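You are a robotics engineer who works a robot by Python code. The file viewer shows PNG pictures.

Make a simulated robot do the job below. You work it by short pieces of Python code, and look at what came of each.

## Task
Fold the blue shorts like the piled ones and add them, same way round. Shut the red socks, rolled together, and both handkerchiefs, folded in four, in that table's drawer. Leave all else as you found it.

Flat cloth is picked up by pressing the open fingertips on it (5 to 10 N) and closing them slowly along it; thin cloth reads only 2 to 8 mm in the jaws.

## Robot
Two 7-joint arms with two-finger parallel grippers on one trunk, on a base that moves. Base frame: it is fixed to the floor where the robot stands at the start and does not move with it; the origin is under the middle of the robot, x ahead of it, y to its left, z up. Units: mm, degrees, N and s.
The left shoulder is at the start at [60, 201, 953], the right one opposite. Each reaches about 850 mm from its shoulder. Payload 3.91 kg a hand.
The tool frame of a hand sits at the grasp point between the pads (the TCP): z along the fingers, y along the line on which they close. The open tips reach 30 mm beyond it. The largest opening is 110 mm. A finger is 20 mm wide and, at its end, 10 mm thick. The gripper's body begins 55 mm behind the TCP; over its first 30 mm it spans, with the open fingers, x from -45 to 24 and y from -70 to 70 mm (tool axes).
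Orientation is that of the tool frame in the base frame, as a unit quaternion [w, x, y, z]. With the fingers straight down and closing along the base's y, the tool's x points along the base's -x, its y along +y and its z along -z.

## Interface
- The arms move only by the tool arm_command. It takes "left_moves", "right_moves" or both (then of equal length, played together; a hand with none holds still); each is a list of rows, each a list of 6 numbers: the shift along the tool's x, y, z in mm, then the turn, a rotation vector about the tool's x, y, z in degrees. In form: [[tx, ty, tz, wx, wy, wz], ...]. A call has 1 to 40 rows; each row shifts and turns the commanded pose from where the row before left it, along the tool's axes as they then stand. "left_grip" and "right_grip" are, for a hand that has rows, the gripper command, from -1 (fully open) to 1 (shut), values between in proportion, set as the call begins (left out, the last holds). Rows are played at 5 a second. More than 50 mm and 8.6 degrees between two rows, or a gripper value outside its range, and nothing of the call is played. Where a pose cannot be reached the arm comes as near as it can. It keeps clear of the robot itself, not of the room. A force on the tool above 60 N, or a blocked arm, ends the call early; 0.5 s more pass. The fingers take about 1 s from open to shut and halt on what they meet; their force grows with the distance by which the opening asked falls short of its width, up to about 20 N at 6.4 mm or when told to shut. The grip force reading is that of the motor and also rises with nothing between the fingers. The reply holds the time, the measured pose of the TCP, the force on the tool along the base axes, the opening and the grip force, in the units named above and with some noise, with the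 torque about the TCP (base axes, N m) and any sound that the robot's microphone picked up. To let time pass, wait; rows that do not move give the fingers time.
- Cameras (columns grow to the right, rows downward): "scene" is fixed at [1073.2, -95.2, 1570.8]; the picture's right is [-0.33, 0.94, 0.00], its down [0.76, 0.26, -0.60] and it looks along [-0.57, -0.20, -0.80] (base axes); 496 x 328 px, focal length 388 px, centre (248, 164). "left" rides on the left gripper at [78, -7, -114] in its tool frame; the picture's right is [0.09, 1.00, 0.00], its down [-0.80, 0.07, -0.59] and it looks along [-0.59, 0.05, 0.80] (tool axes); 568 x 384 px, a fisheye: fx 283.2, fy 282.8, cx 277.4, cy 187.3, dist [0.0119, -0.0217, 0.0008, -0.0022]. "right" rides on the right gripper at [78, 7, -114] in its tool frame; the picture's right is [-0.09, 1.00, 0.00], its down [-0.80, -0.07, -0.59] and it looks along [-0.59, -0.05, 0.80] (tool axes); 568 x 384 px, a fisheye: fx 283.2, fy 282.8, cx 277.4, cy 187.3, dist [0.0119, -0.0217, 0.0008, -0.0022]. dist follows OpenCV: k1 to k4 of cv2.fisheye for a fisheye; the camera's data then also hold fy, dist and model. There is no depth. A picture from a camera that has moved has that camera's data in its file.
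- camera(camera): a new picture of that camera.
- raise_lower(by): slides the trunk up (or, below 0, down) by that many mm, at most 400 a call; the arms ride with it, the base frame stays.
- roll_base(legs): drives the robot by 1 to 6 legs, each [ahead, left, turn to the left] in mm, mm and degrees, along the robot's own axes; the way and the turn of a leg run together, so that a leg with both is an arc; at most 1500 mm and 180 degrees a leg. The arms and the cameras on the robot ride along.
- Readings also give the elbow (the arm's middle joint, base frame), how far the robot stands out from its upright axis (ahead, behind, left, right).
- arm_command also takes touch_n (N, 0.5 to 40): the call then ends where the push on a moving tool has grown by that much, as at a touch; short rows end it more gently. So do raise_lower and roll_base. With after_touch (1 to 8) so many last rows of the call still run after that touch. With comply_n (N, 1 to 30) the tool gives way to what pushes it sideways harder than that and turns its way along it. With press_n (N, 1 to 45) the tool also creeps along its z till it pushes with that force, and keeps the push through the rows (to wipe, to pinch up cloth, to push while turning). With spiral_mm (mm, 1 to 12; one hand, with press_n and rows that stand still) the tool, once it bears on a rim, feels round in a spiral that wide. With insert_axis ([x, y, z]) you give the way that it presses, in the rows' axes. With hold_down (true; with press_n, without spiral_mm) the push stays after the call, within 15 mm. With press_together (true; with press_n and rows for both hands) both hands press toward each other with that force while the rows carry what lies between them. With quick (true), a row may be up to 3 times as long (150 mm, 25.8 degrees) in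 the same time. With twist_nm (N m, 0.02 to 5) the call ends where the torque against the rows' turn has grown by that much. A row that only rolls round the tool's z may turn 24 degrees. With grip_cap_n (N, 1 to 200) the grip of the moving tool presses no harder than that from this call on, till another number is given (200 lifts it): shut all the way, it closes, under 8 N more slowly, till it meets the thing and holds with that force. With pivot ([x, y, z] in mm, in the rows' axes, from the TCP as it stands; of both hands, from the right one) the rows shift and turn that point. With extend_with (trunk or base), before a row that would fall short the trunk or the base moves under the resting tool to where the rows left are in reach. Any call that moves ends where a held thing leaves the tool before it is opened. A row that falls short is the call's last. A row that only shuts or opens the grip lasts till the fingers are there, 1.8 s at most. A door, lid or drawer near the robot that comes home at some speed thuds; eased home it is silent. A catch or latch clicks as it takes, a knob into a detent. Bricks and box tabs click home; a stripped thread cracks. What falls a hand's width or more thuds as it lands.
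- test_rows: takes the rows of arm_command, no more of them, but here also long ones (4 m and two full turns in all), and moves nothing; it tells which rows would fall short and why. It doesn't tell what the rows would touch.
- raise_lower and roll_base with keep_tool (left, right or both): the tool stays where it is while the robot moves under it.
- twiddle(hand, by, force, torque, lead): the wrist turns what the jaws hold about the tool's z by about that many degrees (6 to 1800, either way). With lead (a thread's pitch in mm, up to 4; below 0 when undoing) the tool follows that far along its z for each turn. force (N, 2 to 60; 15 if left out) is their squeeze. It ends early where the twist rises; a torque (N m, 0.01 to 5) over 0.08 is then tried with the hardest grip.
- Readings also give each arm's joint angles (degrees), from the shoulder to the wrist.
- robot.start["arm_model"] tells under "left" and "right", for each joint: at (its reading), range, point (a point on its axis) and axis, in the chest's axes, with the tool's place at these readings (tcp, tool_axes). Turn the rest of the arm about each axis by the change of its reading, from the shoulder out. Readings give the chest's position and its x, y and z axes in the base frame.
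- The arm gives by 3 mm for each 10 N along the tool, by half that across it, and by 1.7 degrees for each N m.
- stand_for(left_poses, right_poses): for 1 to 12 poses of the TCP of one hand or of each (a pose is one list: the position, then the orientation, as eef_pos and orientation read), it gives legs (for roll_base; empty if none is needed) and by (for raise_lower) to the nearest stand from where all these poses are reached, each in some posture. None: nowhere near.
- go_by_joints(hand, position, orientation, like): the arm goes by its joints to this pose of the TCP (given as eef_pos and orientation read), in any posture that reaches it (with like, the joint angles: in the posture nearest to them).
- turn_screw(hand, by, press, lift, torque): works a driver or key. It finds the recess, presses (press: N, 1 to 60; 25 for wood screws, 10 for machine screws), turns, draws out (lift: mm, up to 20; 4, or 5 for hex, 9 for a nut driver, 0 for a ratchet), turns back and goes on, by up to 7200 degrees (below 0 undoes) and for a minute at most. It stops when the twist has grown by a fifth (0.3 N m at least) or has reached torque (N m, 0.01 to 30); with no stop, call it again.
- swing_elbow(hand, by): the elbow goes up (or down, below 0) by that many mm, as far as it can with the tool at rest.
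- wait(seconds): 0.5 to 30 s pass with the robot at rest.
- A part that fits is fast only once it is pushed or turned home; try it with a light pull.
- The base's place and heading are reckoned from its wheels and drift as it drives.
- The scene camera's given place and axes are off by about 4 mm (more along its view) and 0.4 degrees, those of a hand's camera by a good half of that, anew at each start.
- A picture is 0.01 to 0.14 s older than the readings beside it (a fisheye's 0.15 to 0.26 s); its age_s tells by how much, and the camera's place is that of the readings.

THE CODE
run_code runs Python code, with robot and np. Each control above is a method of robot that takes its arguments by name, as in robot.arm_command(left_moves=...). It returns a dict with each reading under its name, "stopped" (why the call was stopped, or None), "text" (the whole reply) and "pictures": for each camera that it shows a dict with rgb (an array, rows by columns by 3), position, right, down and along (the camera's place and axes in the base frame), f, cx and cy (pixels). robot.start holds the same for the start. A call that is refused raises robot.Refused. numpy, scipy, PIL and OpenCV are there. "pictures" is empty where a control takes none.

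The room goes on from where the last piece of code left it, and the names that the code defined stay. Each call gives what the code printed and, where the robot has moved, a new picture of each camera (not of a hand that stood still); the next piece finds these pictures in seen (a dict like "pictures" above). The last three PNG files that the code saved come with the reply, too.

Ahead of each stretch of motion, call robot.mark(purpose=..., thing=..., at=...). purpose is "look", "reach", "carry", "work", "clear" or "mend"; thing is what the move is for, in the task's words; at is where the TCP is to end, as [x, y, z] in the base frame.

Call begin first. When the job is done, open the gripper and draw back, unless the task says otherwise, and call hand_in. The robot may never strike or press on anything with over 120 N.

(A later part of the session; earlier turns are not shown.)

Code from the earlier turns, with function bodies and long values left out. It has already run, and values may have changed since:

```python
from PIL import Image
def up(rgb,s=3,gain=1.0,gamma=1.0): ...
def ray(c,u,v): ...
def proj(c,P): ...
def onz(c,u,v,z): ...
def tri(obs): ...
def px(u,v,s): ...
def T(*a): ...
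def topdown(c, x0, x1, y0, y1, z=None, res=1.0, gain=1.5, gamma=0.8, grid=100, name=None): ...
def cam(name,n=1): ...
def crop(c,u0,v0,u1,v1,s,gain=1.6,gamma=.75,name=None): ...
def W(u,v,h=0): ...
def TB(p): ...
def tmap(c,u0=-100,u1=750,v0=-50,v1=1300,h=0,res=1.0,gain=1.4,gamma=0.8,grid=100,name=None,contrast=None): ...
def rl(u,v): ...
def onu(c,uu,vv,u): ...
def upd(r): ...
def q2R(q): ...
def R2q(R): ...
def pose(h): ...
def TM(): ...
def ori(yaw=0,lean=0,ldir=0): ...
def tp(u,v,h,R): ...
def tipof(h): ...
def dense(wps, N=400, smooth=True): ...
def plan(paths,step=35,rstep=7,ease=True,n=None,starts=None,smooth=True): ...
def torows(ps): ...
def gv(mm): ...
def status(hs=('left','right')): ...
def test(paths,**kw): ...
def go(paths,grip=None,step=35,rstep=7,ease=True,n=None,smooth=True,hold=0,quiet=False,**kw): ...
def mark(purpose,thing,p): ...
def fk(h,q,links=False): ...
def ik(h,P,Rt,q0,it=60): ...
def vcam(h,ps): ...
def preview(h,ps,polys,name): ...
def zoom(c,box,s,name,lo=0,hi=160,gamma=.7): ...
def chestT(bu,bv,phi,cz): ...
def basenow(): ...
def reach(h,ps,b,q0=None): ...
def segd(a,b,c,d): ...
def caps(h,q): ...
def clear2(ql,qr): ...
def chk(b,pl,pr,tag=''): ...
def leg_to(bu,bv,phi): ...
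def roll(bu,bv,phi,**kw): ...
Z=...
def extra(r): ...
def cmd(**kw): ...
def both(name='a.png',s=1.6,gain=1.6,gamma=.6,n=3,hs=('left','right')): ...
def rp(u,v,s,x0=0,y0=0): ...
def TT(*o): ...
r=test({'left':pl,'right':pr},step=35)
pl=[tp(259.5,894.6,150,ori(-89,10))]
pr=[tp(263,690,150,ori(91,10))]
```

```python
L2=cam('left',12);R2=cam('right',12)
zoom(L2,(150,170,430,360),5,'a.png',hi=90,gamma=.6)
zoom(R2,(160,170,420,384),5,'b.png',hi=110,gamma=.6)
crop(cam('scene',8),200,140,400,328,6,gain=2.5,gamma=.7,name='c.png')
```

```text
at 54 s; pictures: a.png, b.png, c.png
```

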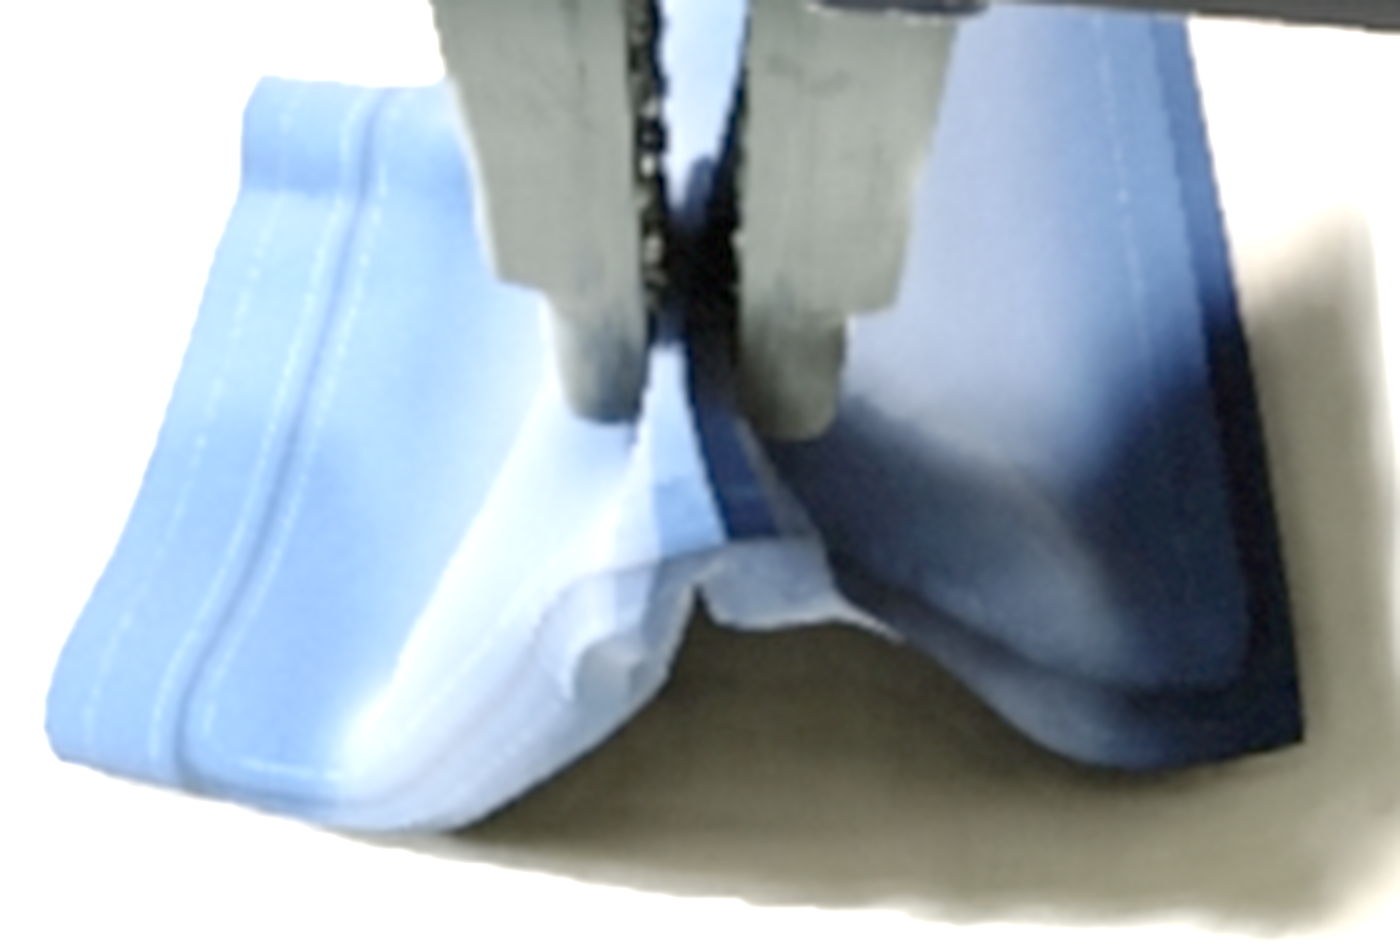

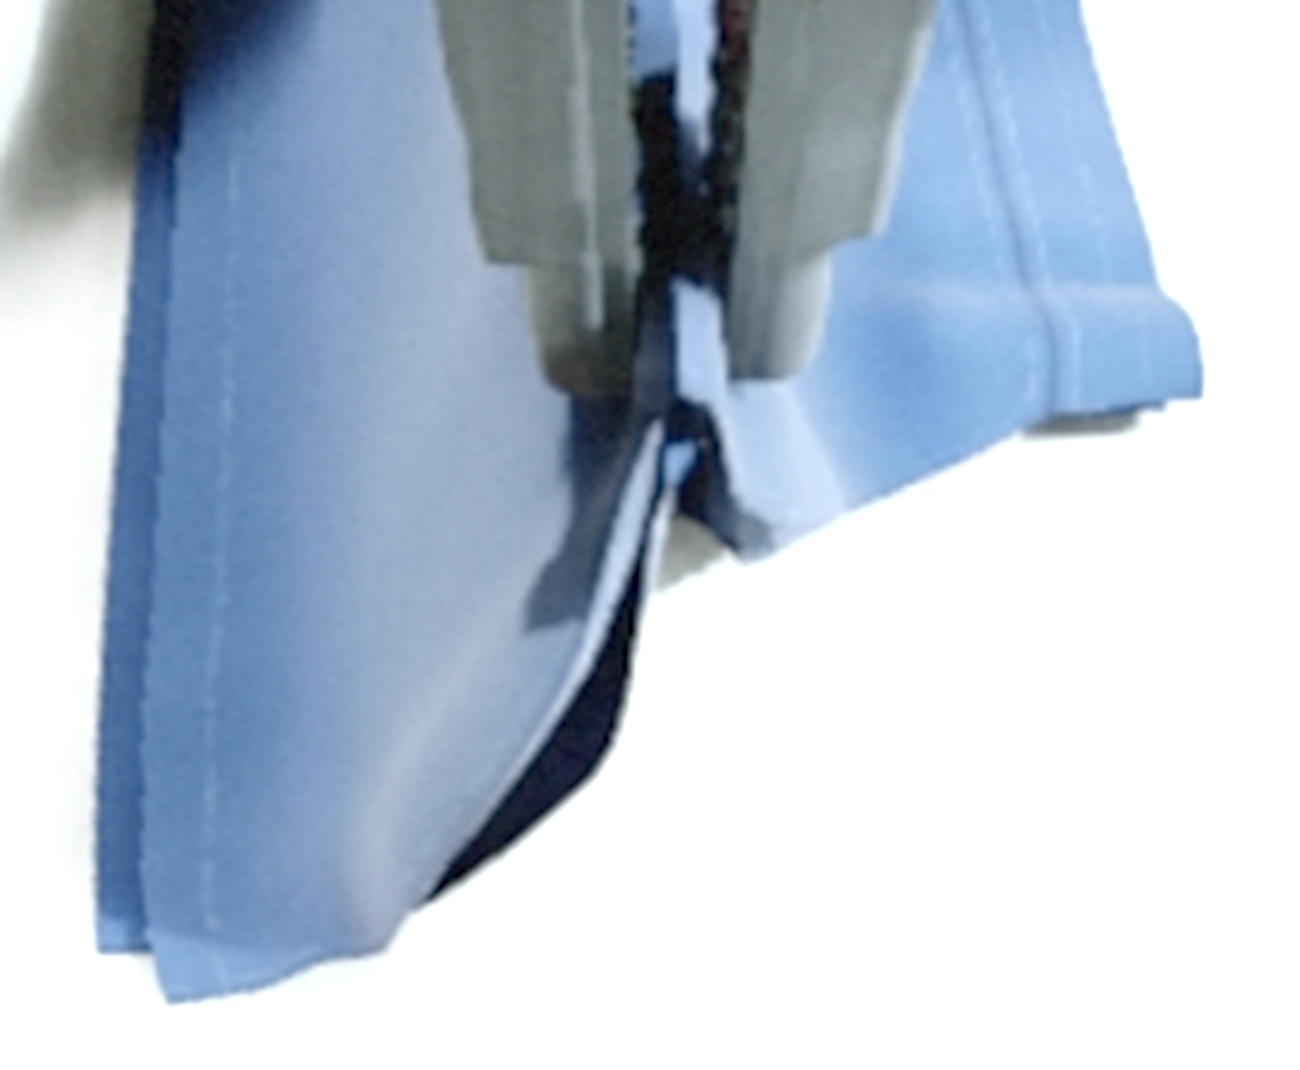

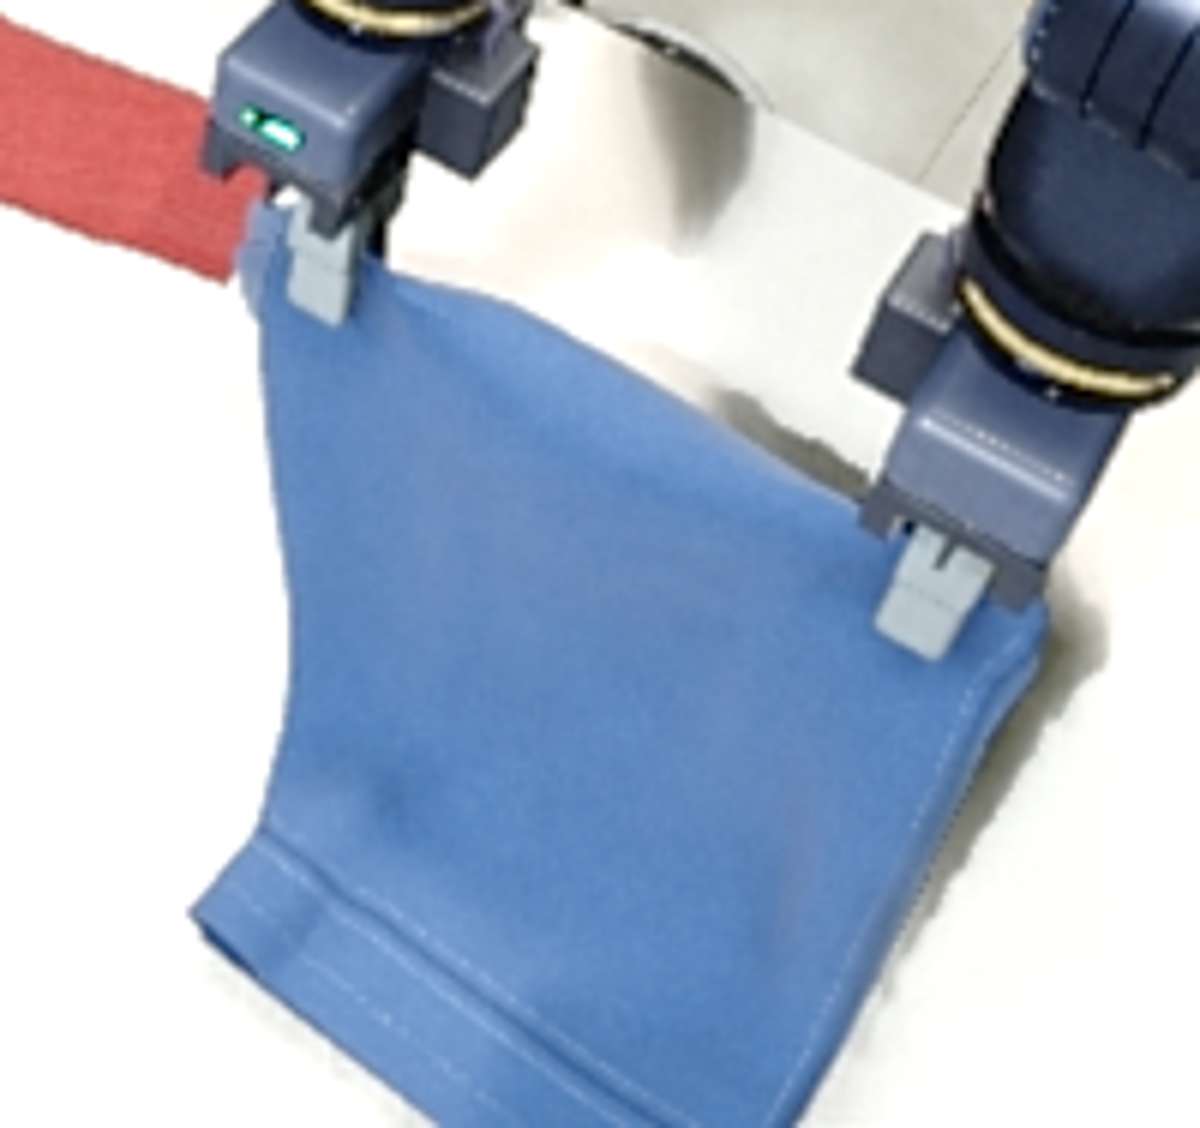

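```python
def reframe(ps,bfrom,bto):
    """pose given for base bfrom -> same pose relative to base bto"""
    c0,R0_=chestT(*bfrom[:3],0);c1,R1_=chestT(*bto[:3],0)
    return (c1+R1_@R0_.T@(ps[0]-c0),R1_@R0_.T@ps[1])
BP=(-150,365,0);bn=basenow()
l1=reframe(tp(470,308,345,ori(-89,42)),BP,bn);r1=reframe(tp(473.6,104.5,345,ori(91,42)),BP,bn)
pl=[tp(270,890,265,ori(-88,22)),l1];pr=[tp(277,686.5,265,ori(92,22)),r1]
pp=plan({'left':pl,'right':pr},step=30)
print([round(np.linalg.norm((a[0]+a[1][:,2]*20)-(b[0]+b[1][:,2]*20))) for a,b in zip(pp['left'],pp['right'])])
r=test({'left':pl,'right':pr},step=30)
if 'every row' in r['text']:
    mark('carry','blue shorts',l1[0])
    go({'left':pl,'right':pr},step=30)
    both()
```

```text
[204, 204, 204, 204, 204, 203, 201, 198, 197, 196, 196, 197, 199, 202, 204]
every row is in reach
  left tip [386.  782.5 345. ] F [0.5, -1.0, -1.4] gap 7.3 grip 14.7 q [-31.  44.  10.  77. -64.  51. -20.]
  right tip [496.5 612.4 345.7] F [-0.4, 1.0, -0.3] gap 7.5 grip 12.8 q [  9.  21.  14.  94. -47.  30. -62.]
  t 57.9 base [216.5, -281.4, 16.3] chest z 1132.7
at 58 s; pictures: scene, right, left, a.png
```

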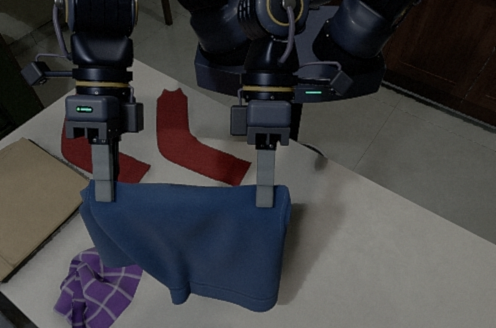

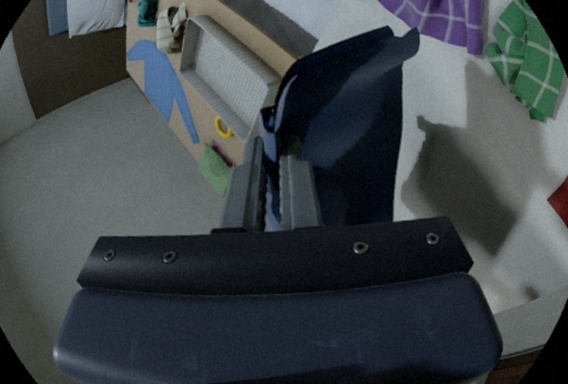

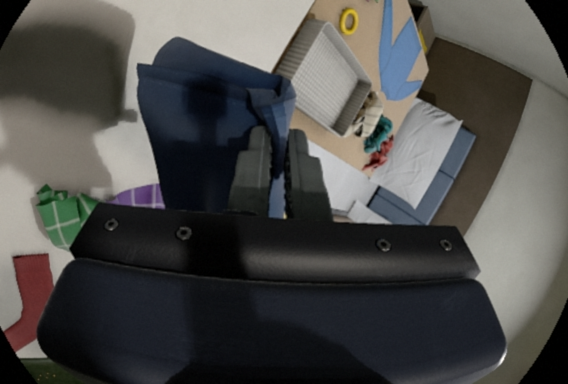

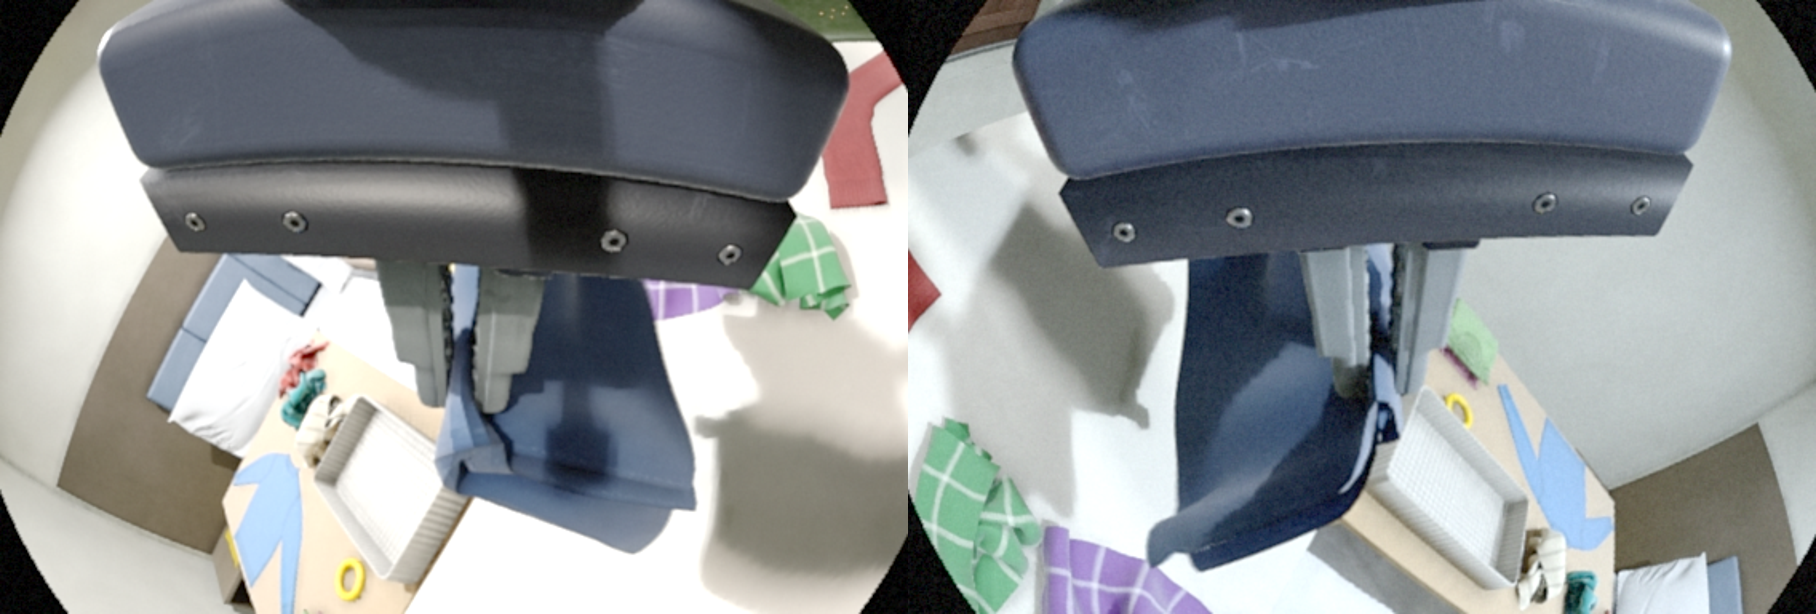

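```python
mark('carry','blue shorts',W(450,205,368))
roll(*BP);status()
both(n=4)
L2=cam('left',6);R2=cam('right',6);S2=cam('scene',6)
a=tmap(L2,330,730,0,620,h=30,res=.7,grid=50,gain=1.4);b=tmap(R2,330,730,0,620,h=30,res=.7,grid=50,gain=1.4)
Image.fromarray(np.hstack([a,b])).save('b.png')
```

```text
leg [ -20.5 -134.   -32.4]
base [-1.4950e+02  3.6260e+02  6.0000e-01  1.1327e+03]
  left tip [472.2 312.9 345. ] F [0.1, -1.6, -1.5] gap 7.0 grip 14.7 q [-31.  44.  10.  77. -64.  51. -20.]
  right tip [476.3 109.8 345.3] F [0.4, 0.9, -0.5] gap 7.5 grip 13.0 q [  9.  21.  14.  94. -47.  30. -62.]
  t 60.8 base [196.3, -416.1, -15.5] chest z 1132.7
at 63 s; pictures: scene, right, left, a.png, b.png
```

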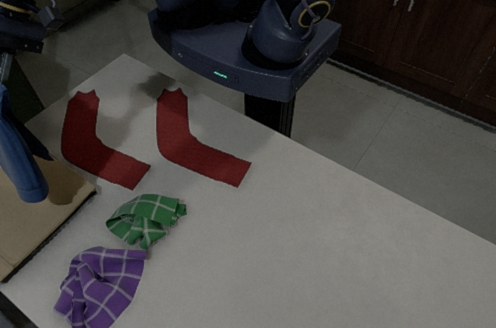

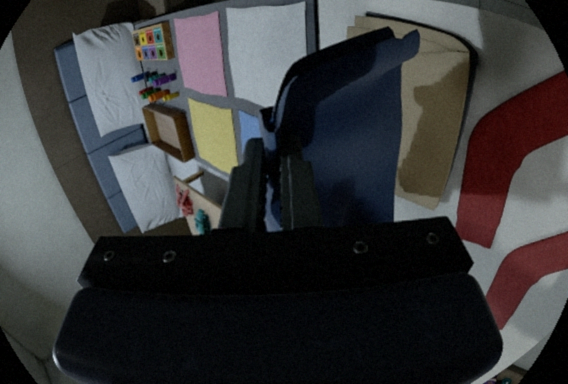

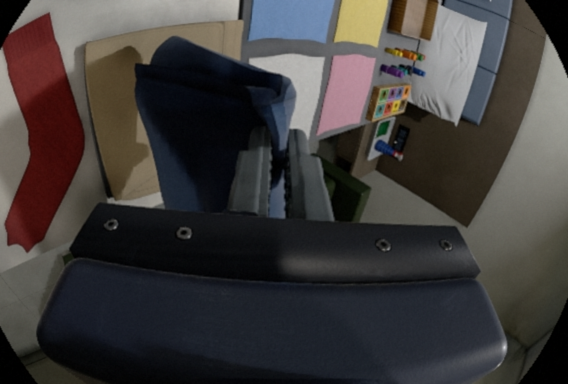

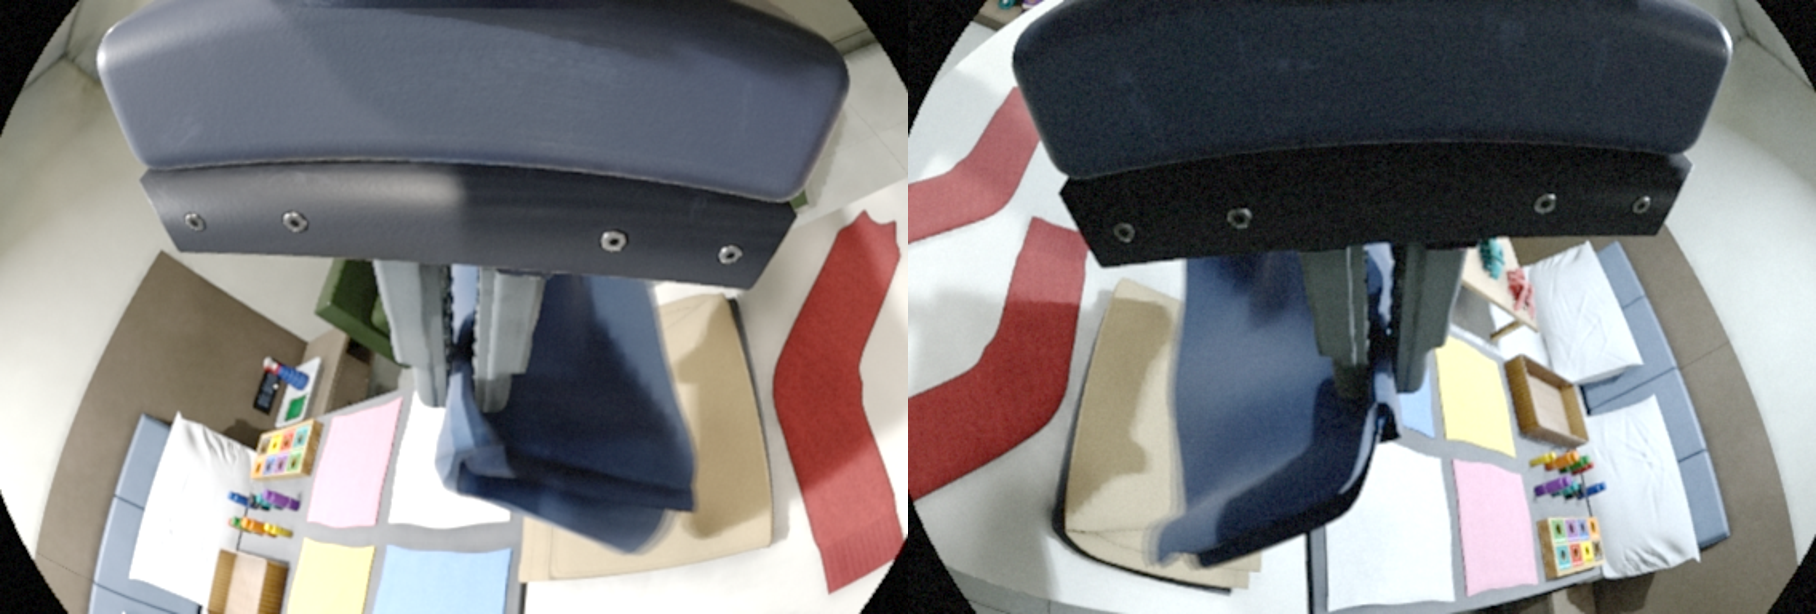

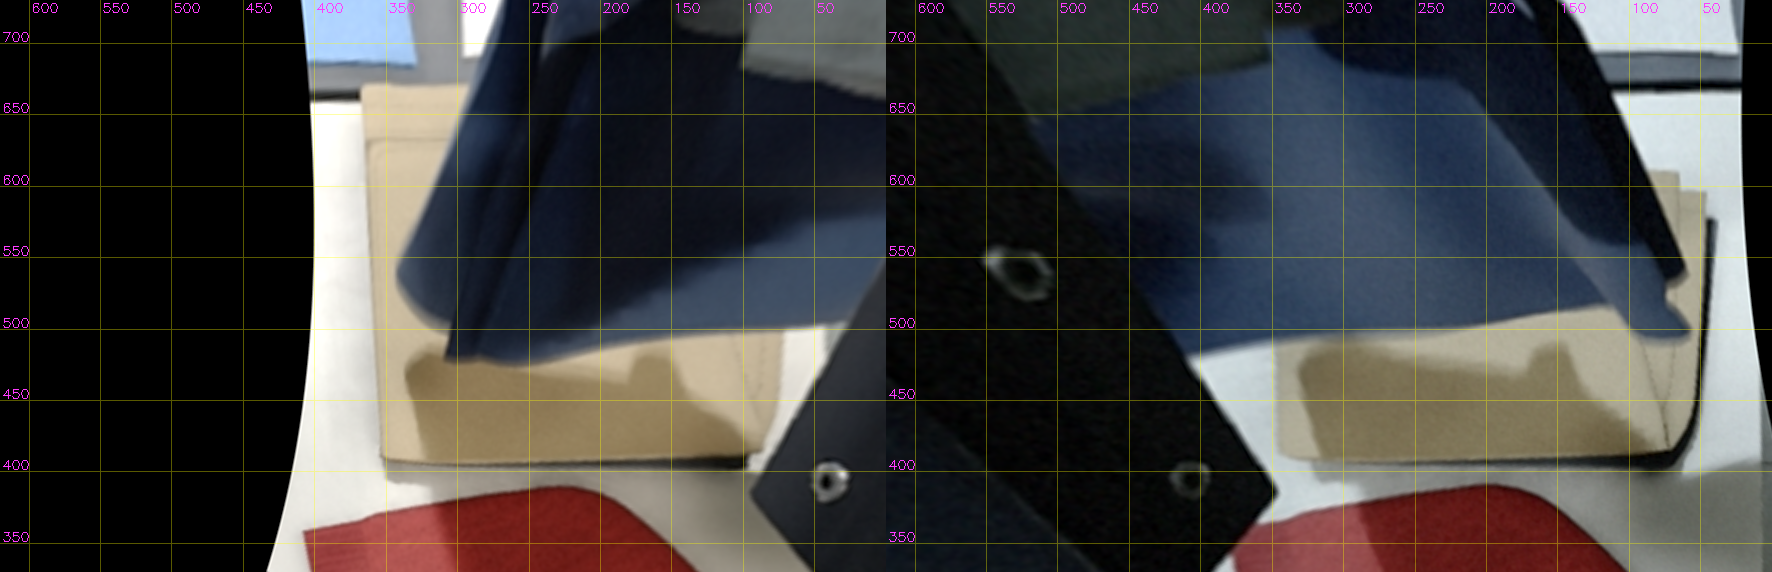

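```python
L2=cam('left',4);R2=cam('right',4);S2=cam('scene',6)
crop(S2,0,60,130,260,7,gain=2.5,gamma=.7,name='a.png')
zoom(L2,(230,150,480,370),5,'b.png',hi=110,gamma=.6)
zoom(R2,(120,140,350,370),5,'c.png',hi=110,gamma=.6)
```

```text
at 65 s; pictures: a.png, b.png, c.png
```

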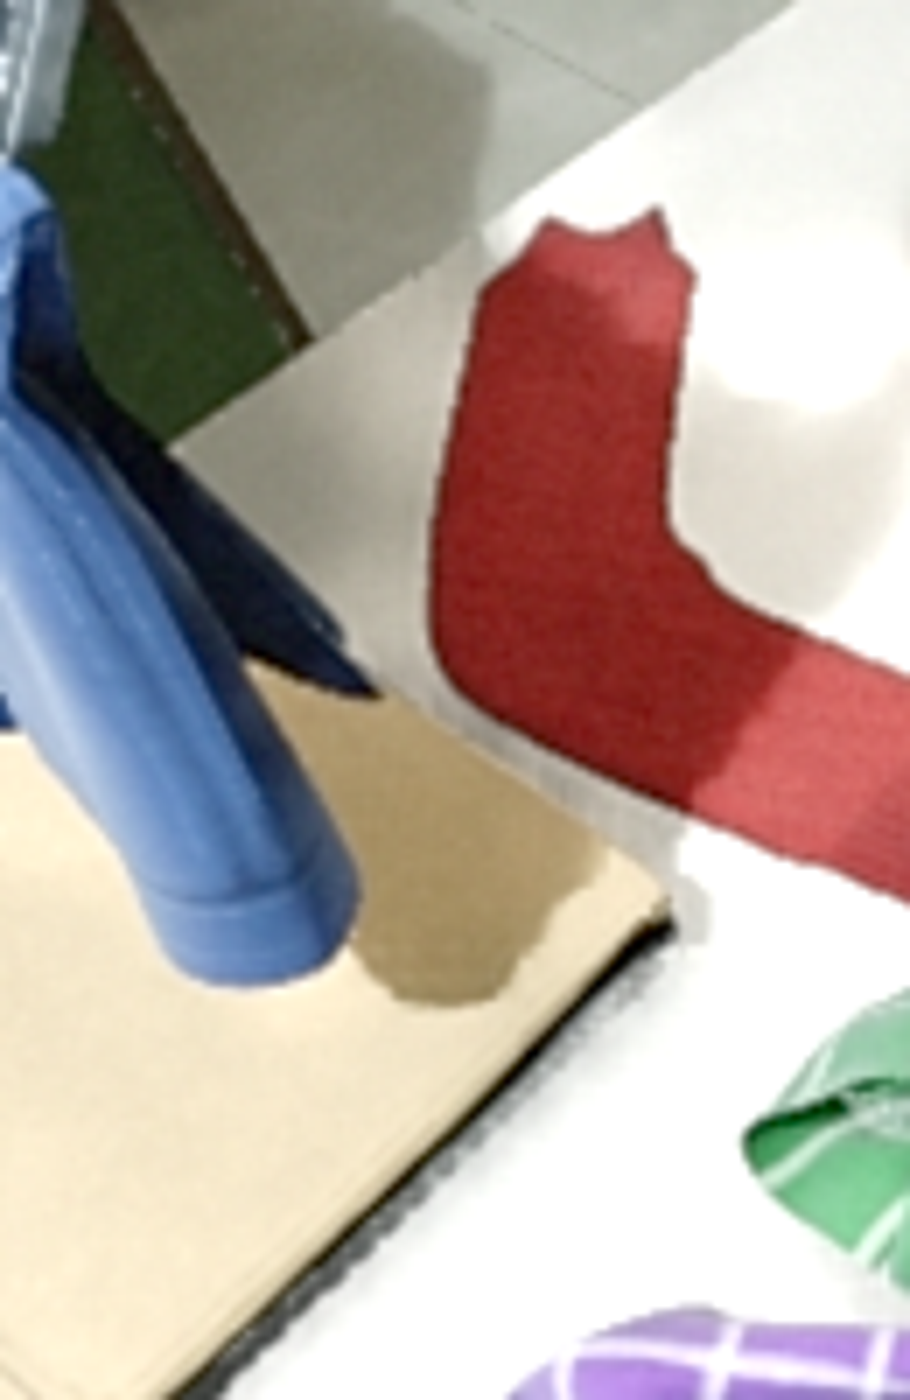

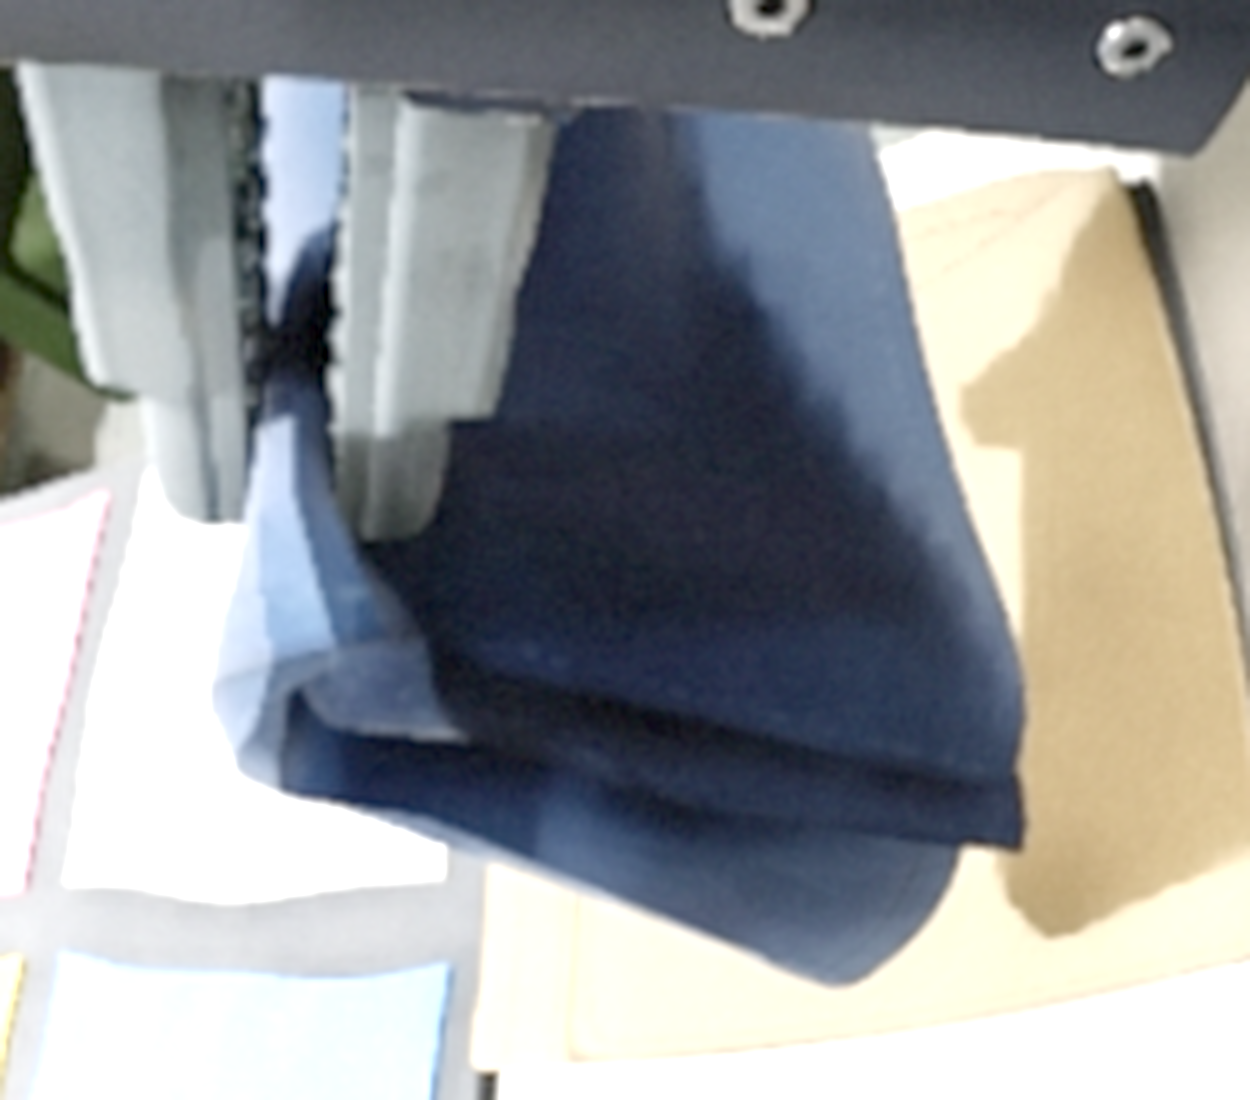

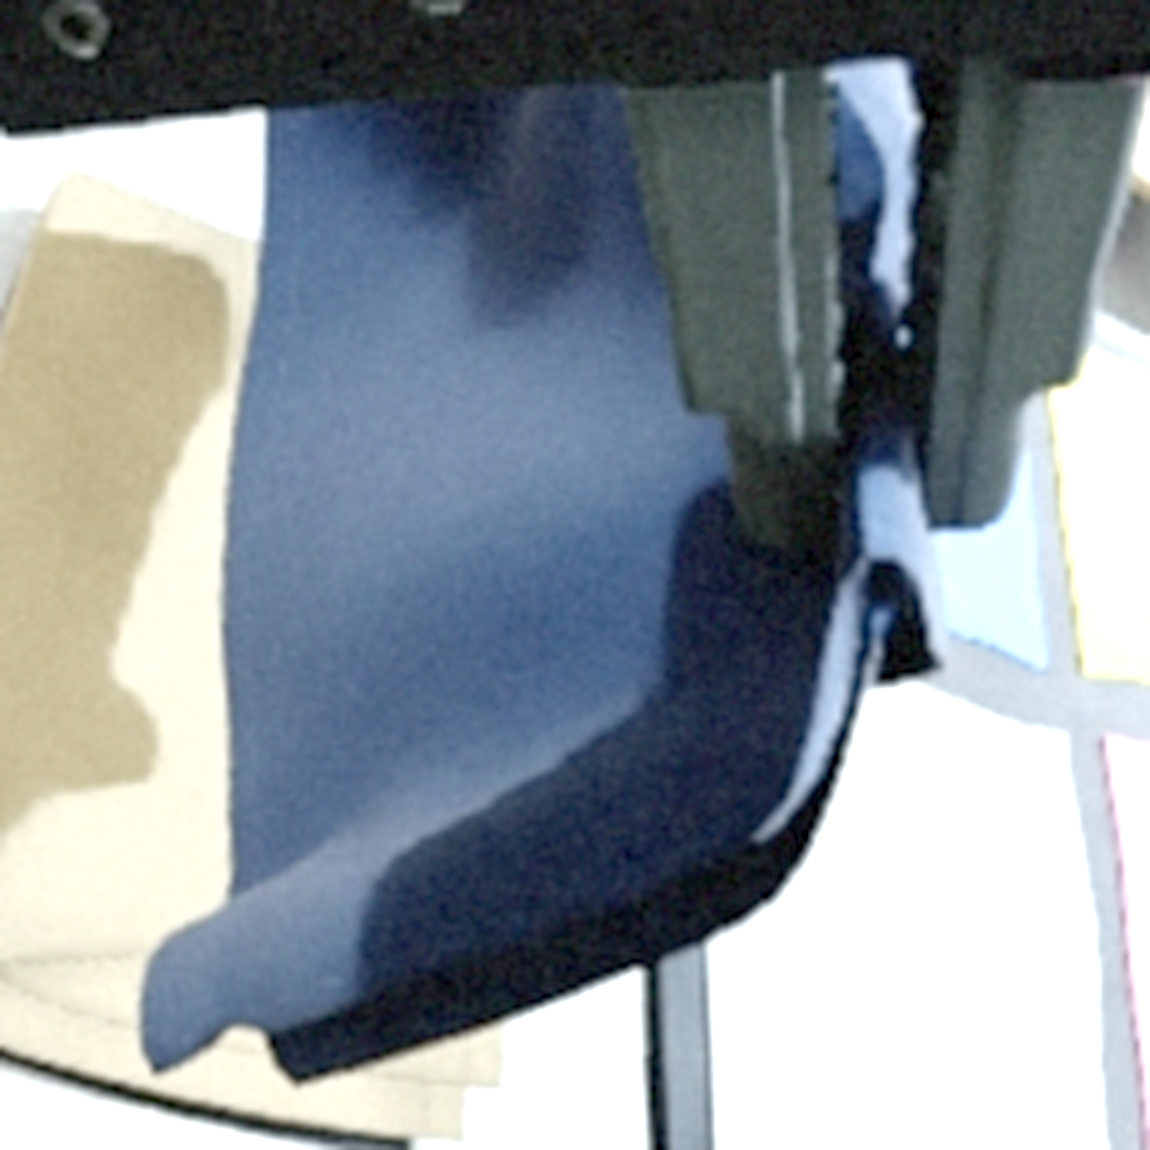

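```python
def pair(u,h,lean,vl=315,sep=203,du=3.6): return tp(u,vl,h,ori(-89,lean)),tp(u+du,vl-sep,h,ori(91,lean))
a=pair(570,335,48);b=pair(642,292,52)
pl=[a[0],b[0]];pr=[a[1],b[1]]
a=pair(630,260,52);c=pair(520,152,52);d=pair(436,52,52)
r=test({'left':pl+[a[0],c[0],d[0]],'right':pr+[a[1],c[1],d[1]]},step=25)
if 'every row' in r['text']:
    mark('carry','blue shorts',d[0][0])
    go({'left':pl,'right':pr},step=22)
    both(n=2)
```

```text
every row is in reach
  left tip [641.6 315.1 292.3] F [-0.3, -0.7, -1.6] gap 7.0 grip 14.5 q [-24.  69.   7.  43. -68.  41. -31.]
  right tip [645.9 113.  291.6] F [0.2, 0.6, -0.4] gap 7.5 grip 13.0 q [  6.  49.  10.  63. -53.  21. -62.]
  t 67.0 base [196.3, -416.2, -15.5] chest z 1132.7
at 67 s; pictures: scene, right, left, a.png
```

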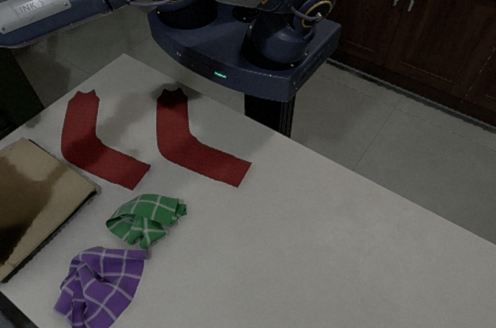

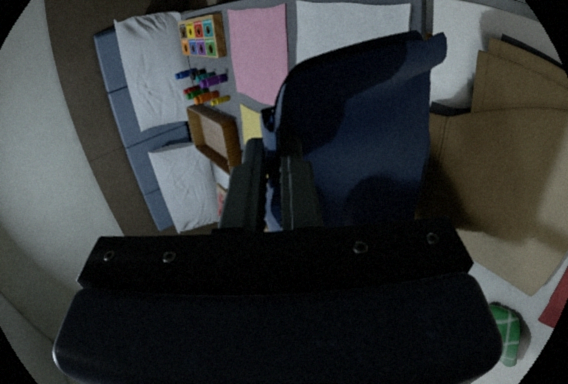

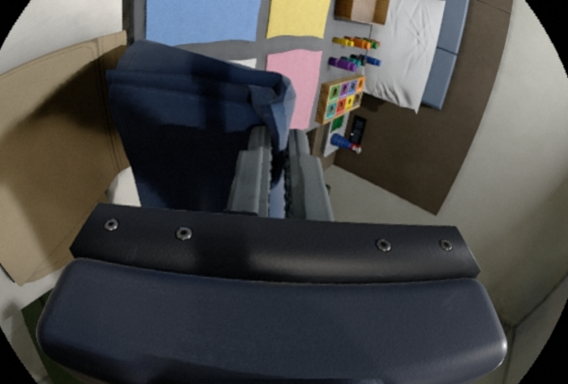

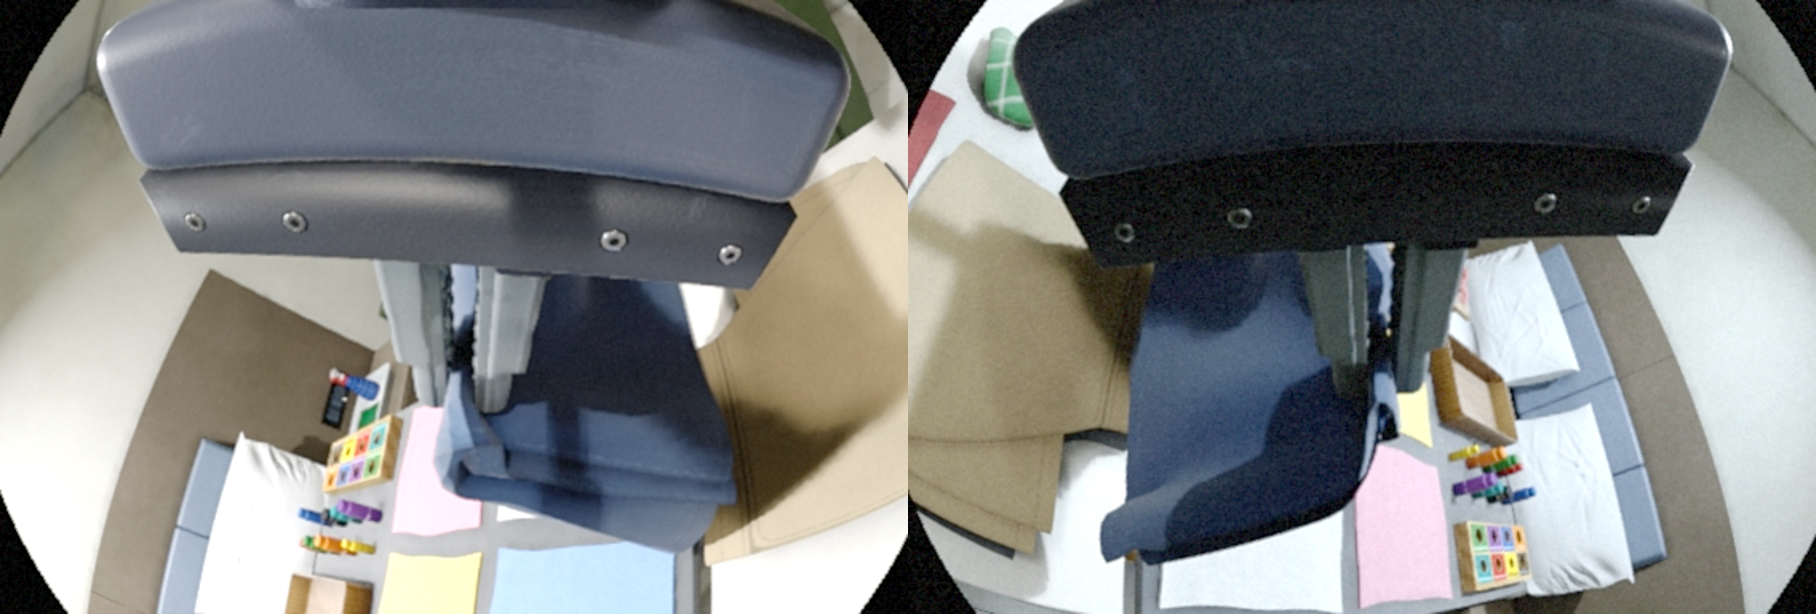

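```python
a=pair(618,256,52);c=pair(518,153,52)
go({'left':[a[0],c[0]],'right':[a[1],c[1]]},step=16)
both(n=2)
crop(cam('scene',4),0,100,150,328,5,gain=2.2,gamma=.7,name='b.png')
```

```text
left tip [517.7 314.7 152.5] F [0.0, -1.6, -1.2] gap 7.0 grip 14.1 q [ -36.   66.  -12.   83. -106.   28.   33.]
  right tip [521.3 111.2 153.7] F [0.1, 1.0, 0.4] gap 7.5 grip 12.3 q [-23.  57. -46.  99. -35. -26. -48.]
  t 71.5 base [196.3, -416.2, -15.5] chest z 1133.5
at 72 s; pictures: scene, right, left, a.png, b.png
```

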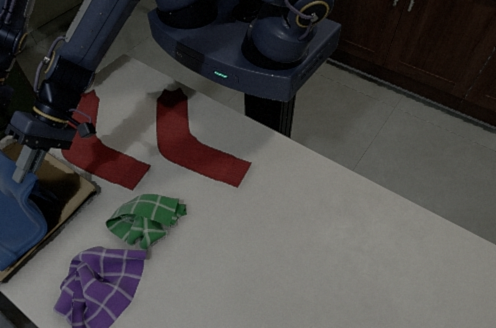

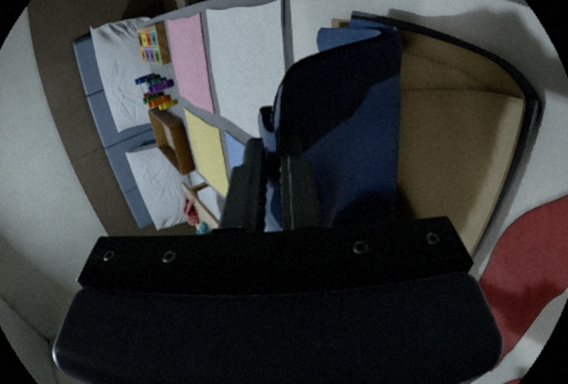

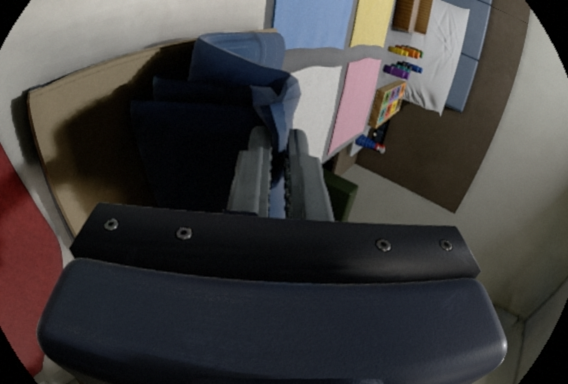

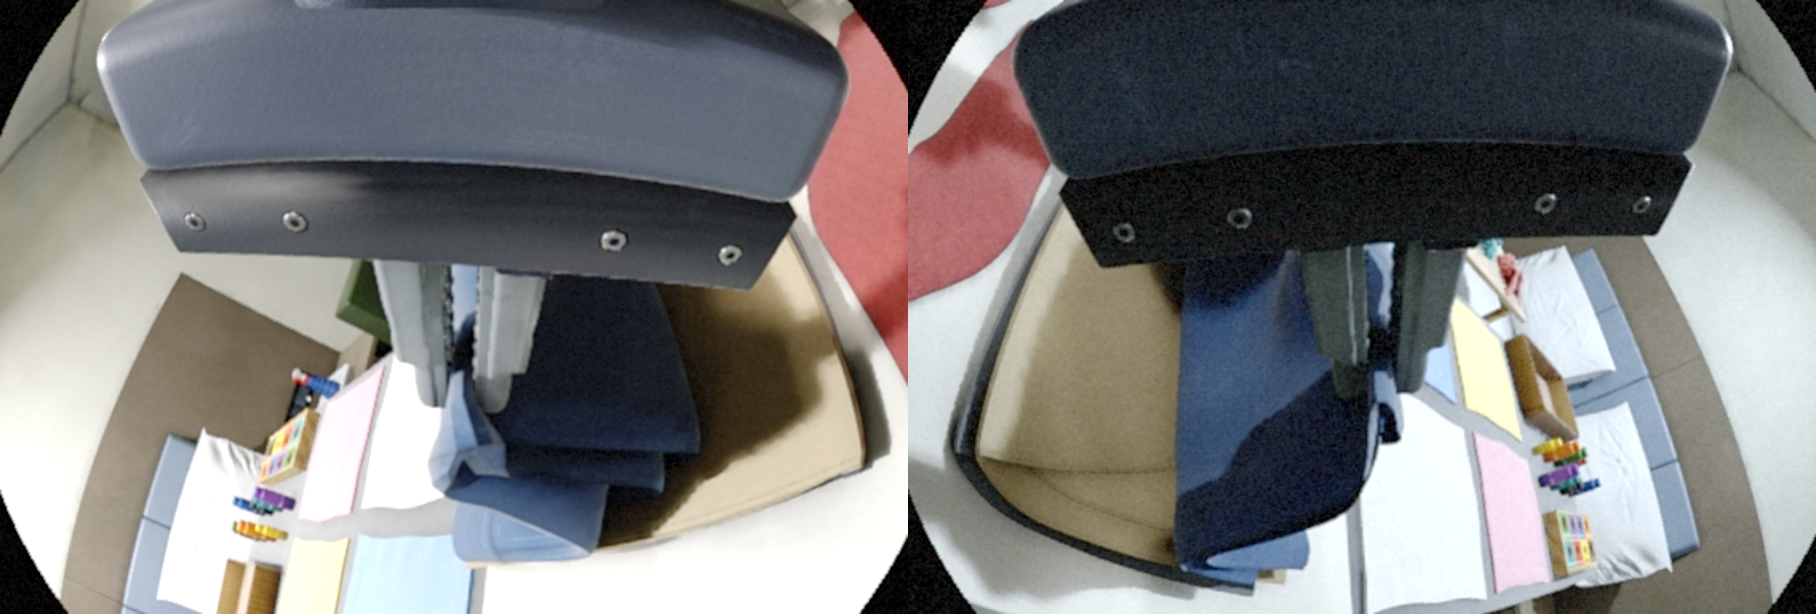

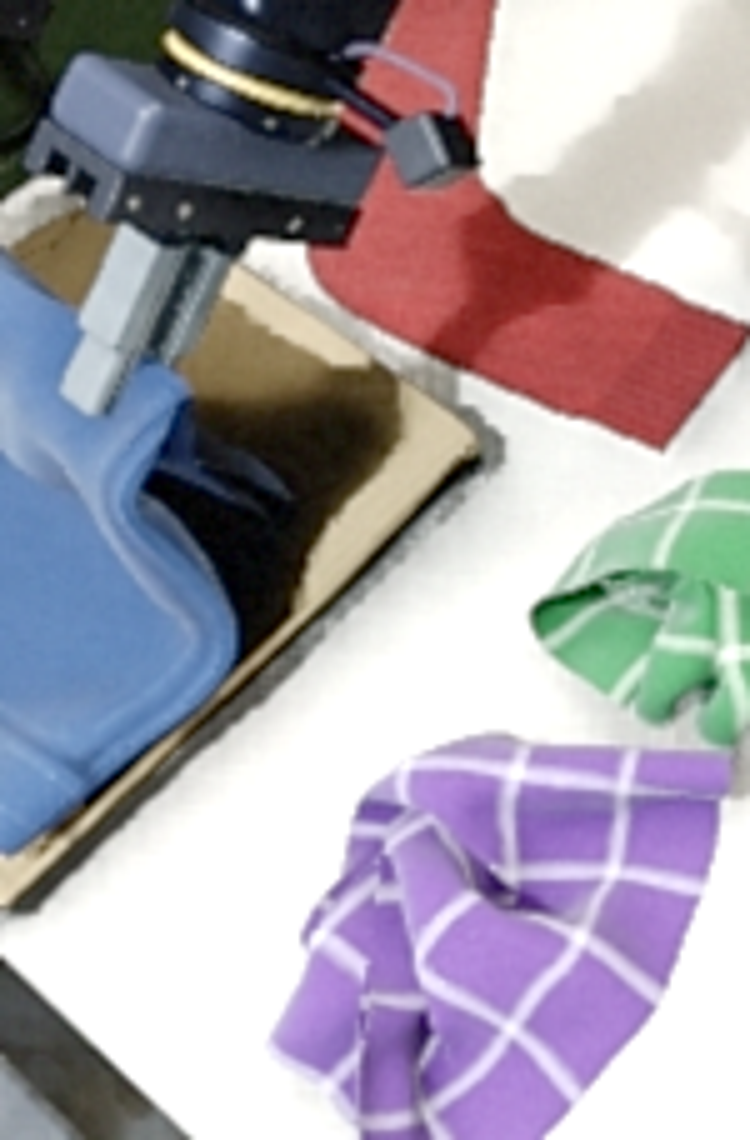

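```python
L2=cam('left',20);R2=cam('right',10)
zoom(L2,(250,170,480,370),6,'a.png',hi=60,gamma=.6)
zoom(R2,(120,220,320,384),6,'b.png',hi=90,gamma=.6)
crop(cam('scene',25),0,160,90,270,12,gain=4,gamma=.6,name='c.png')
```

```text
at 72 s; pictures: a.png, b.png, c.png
```

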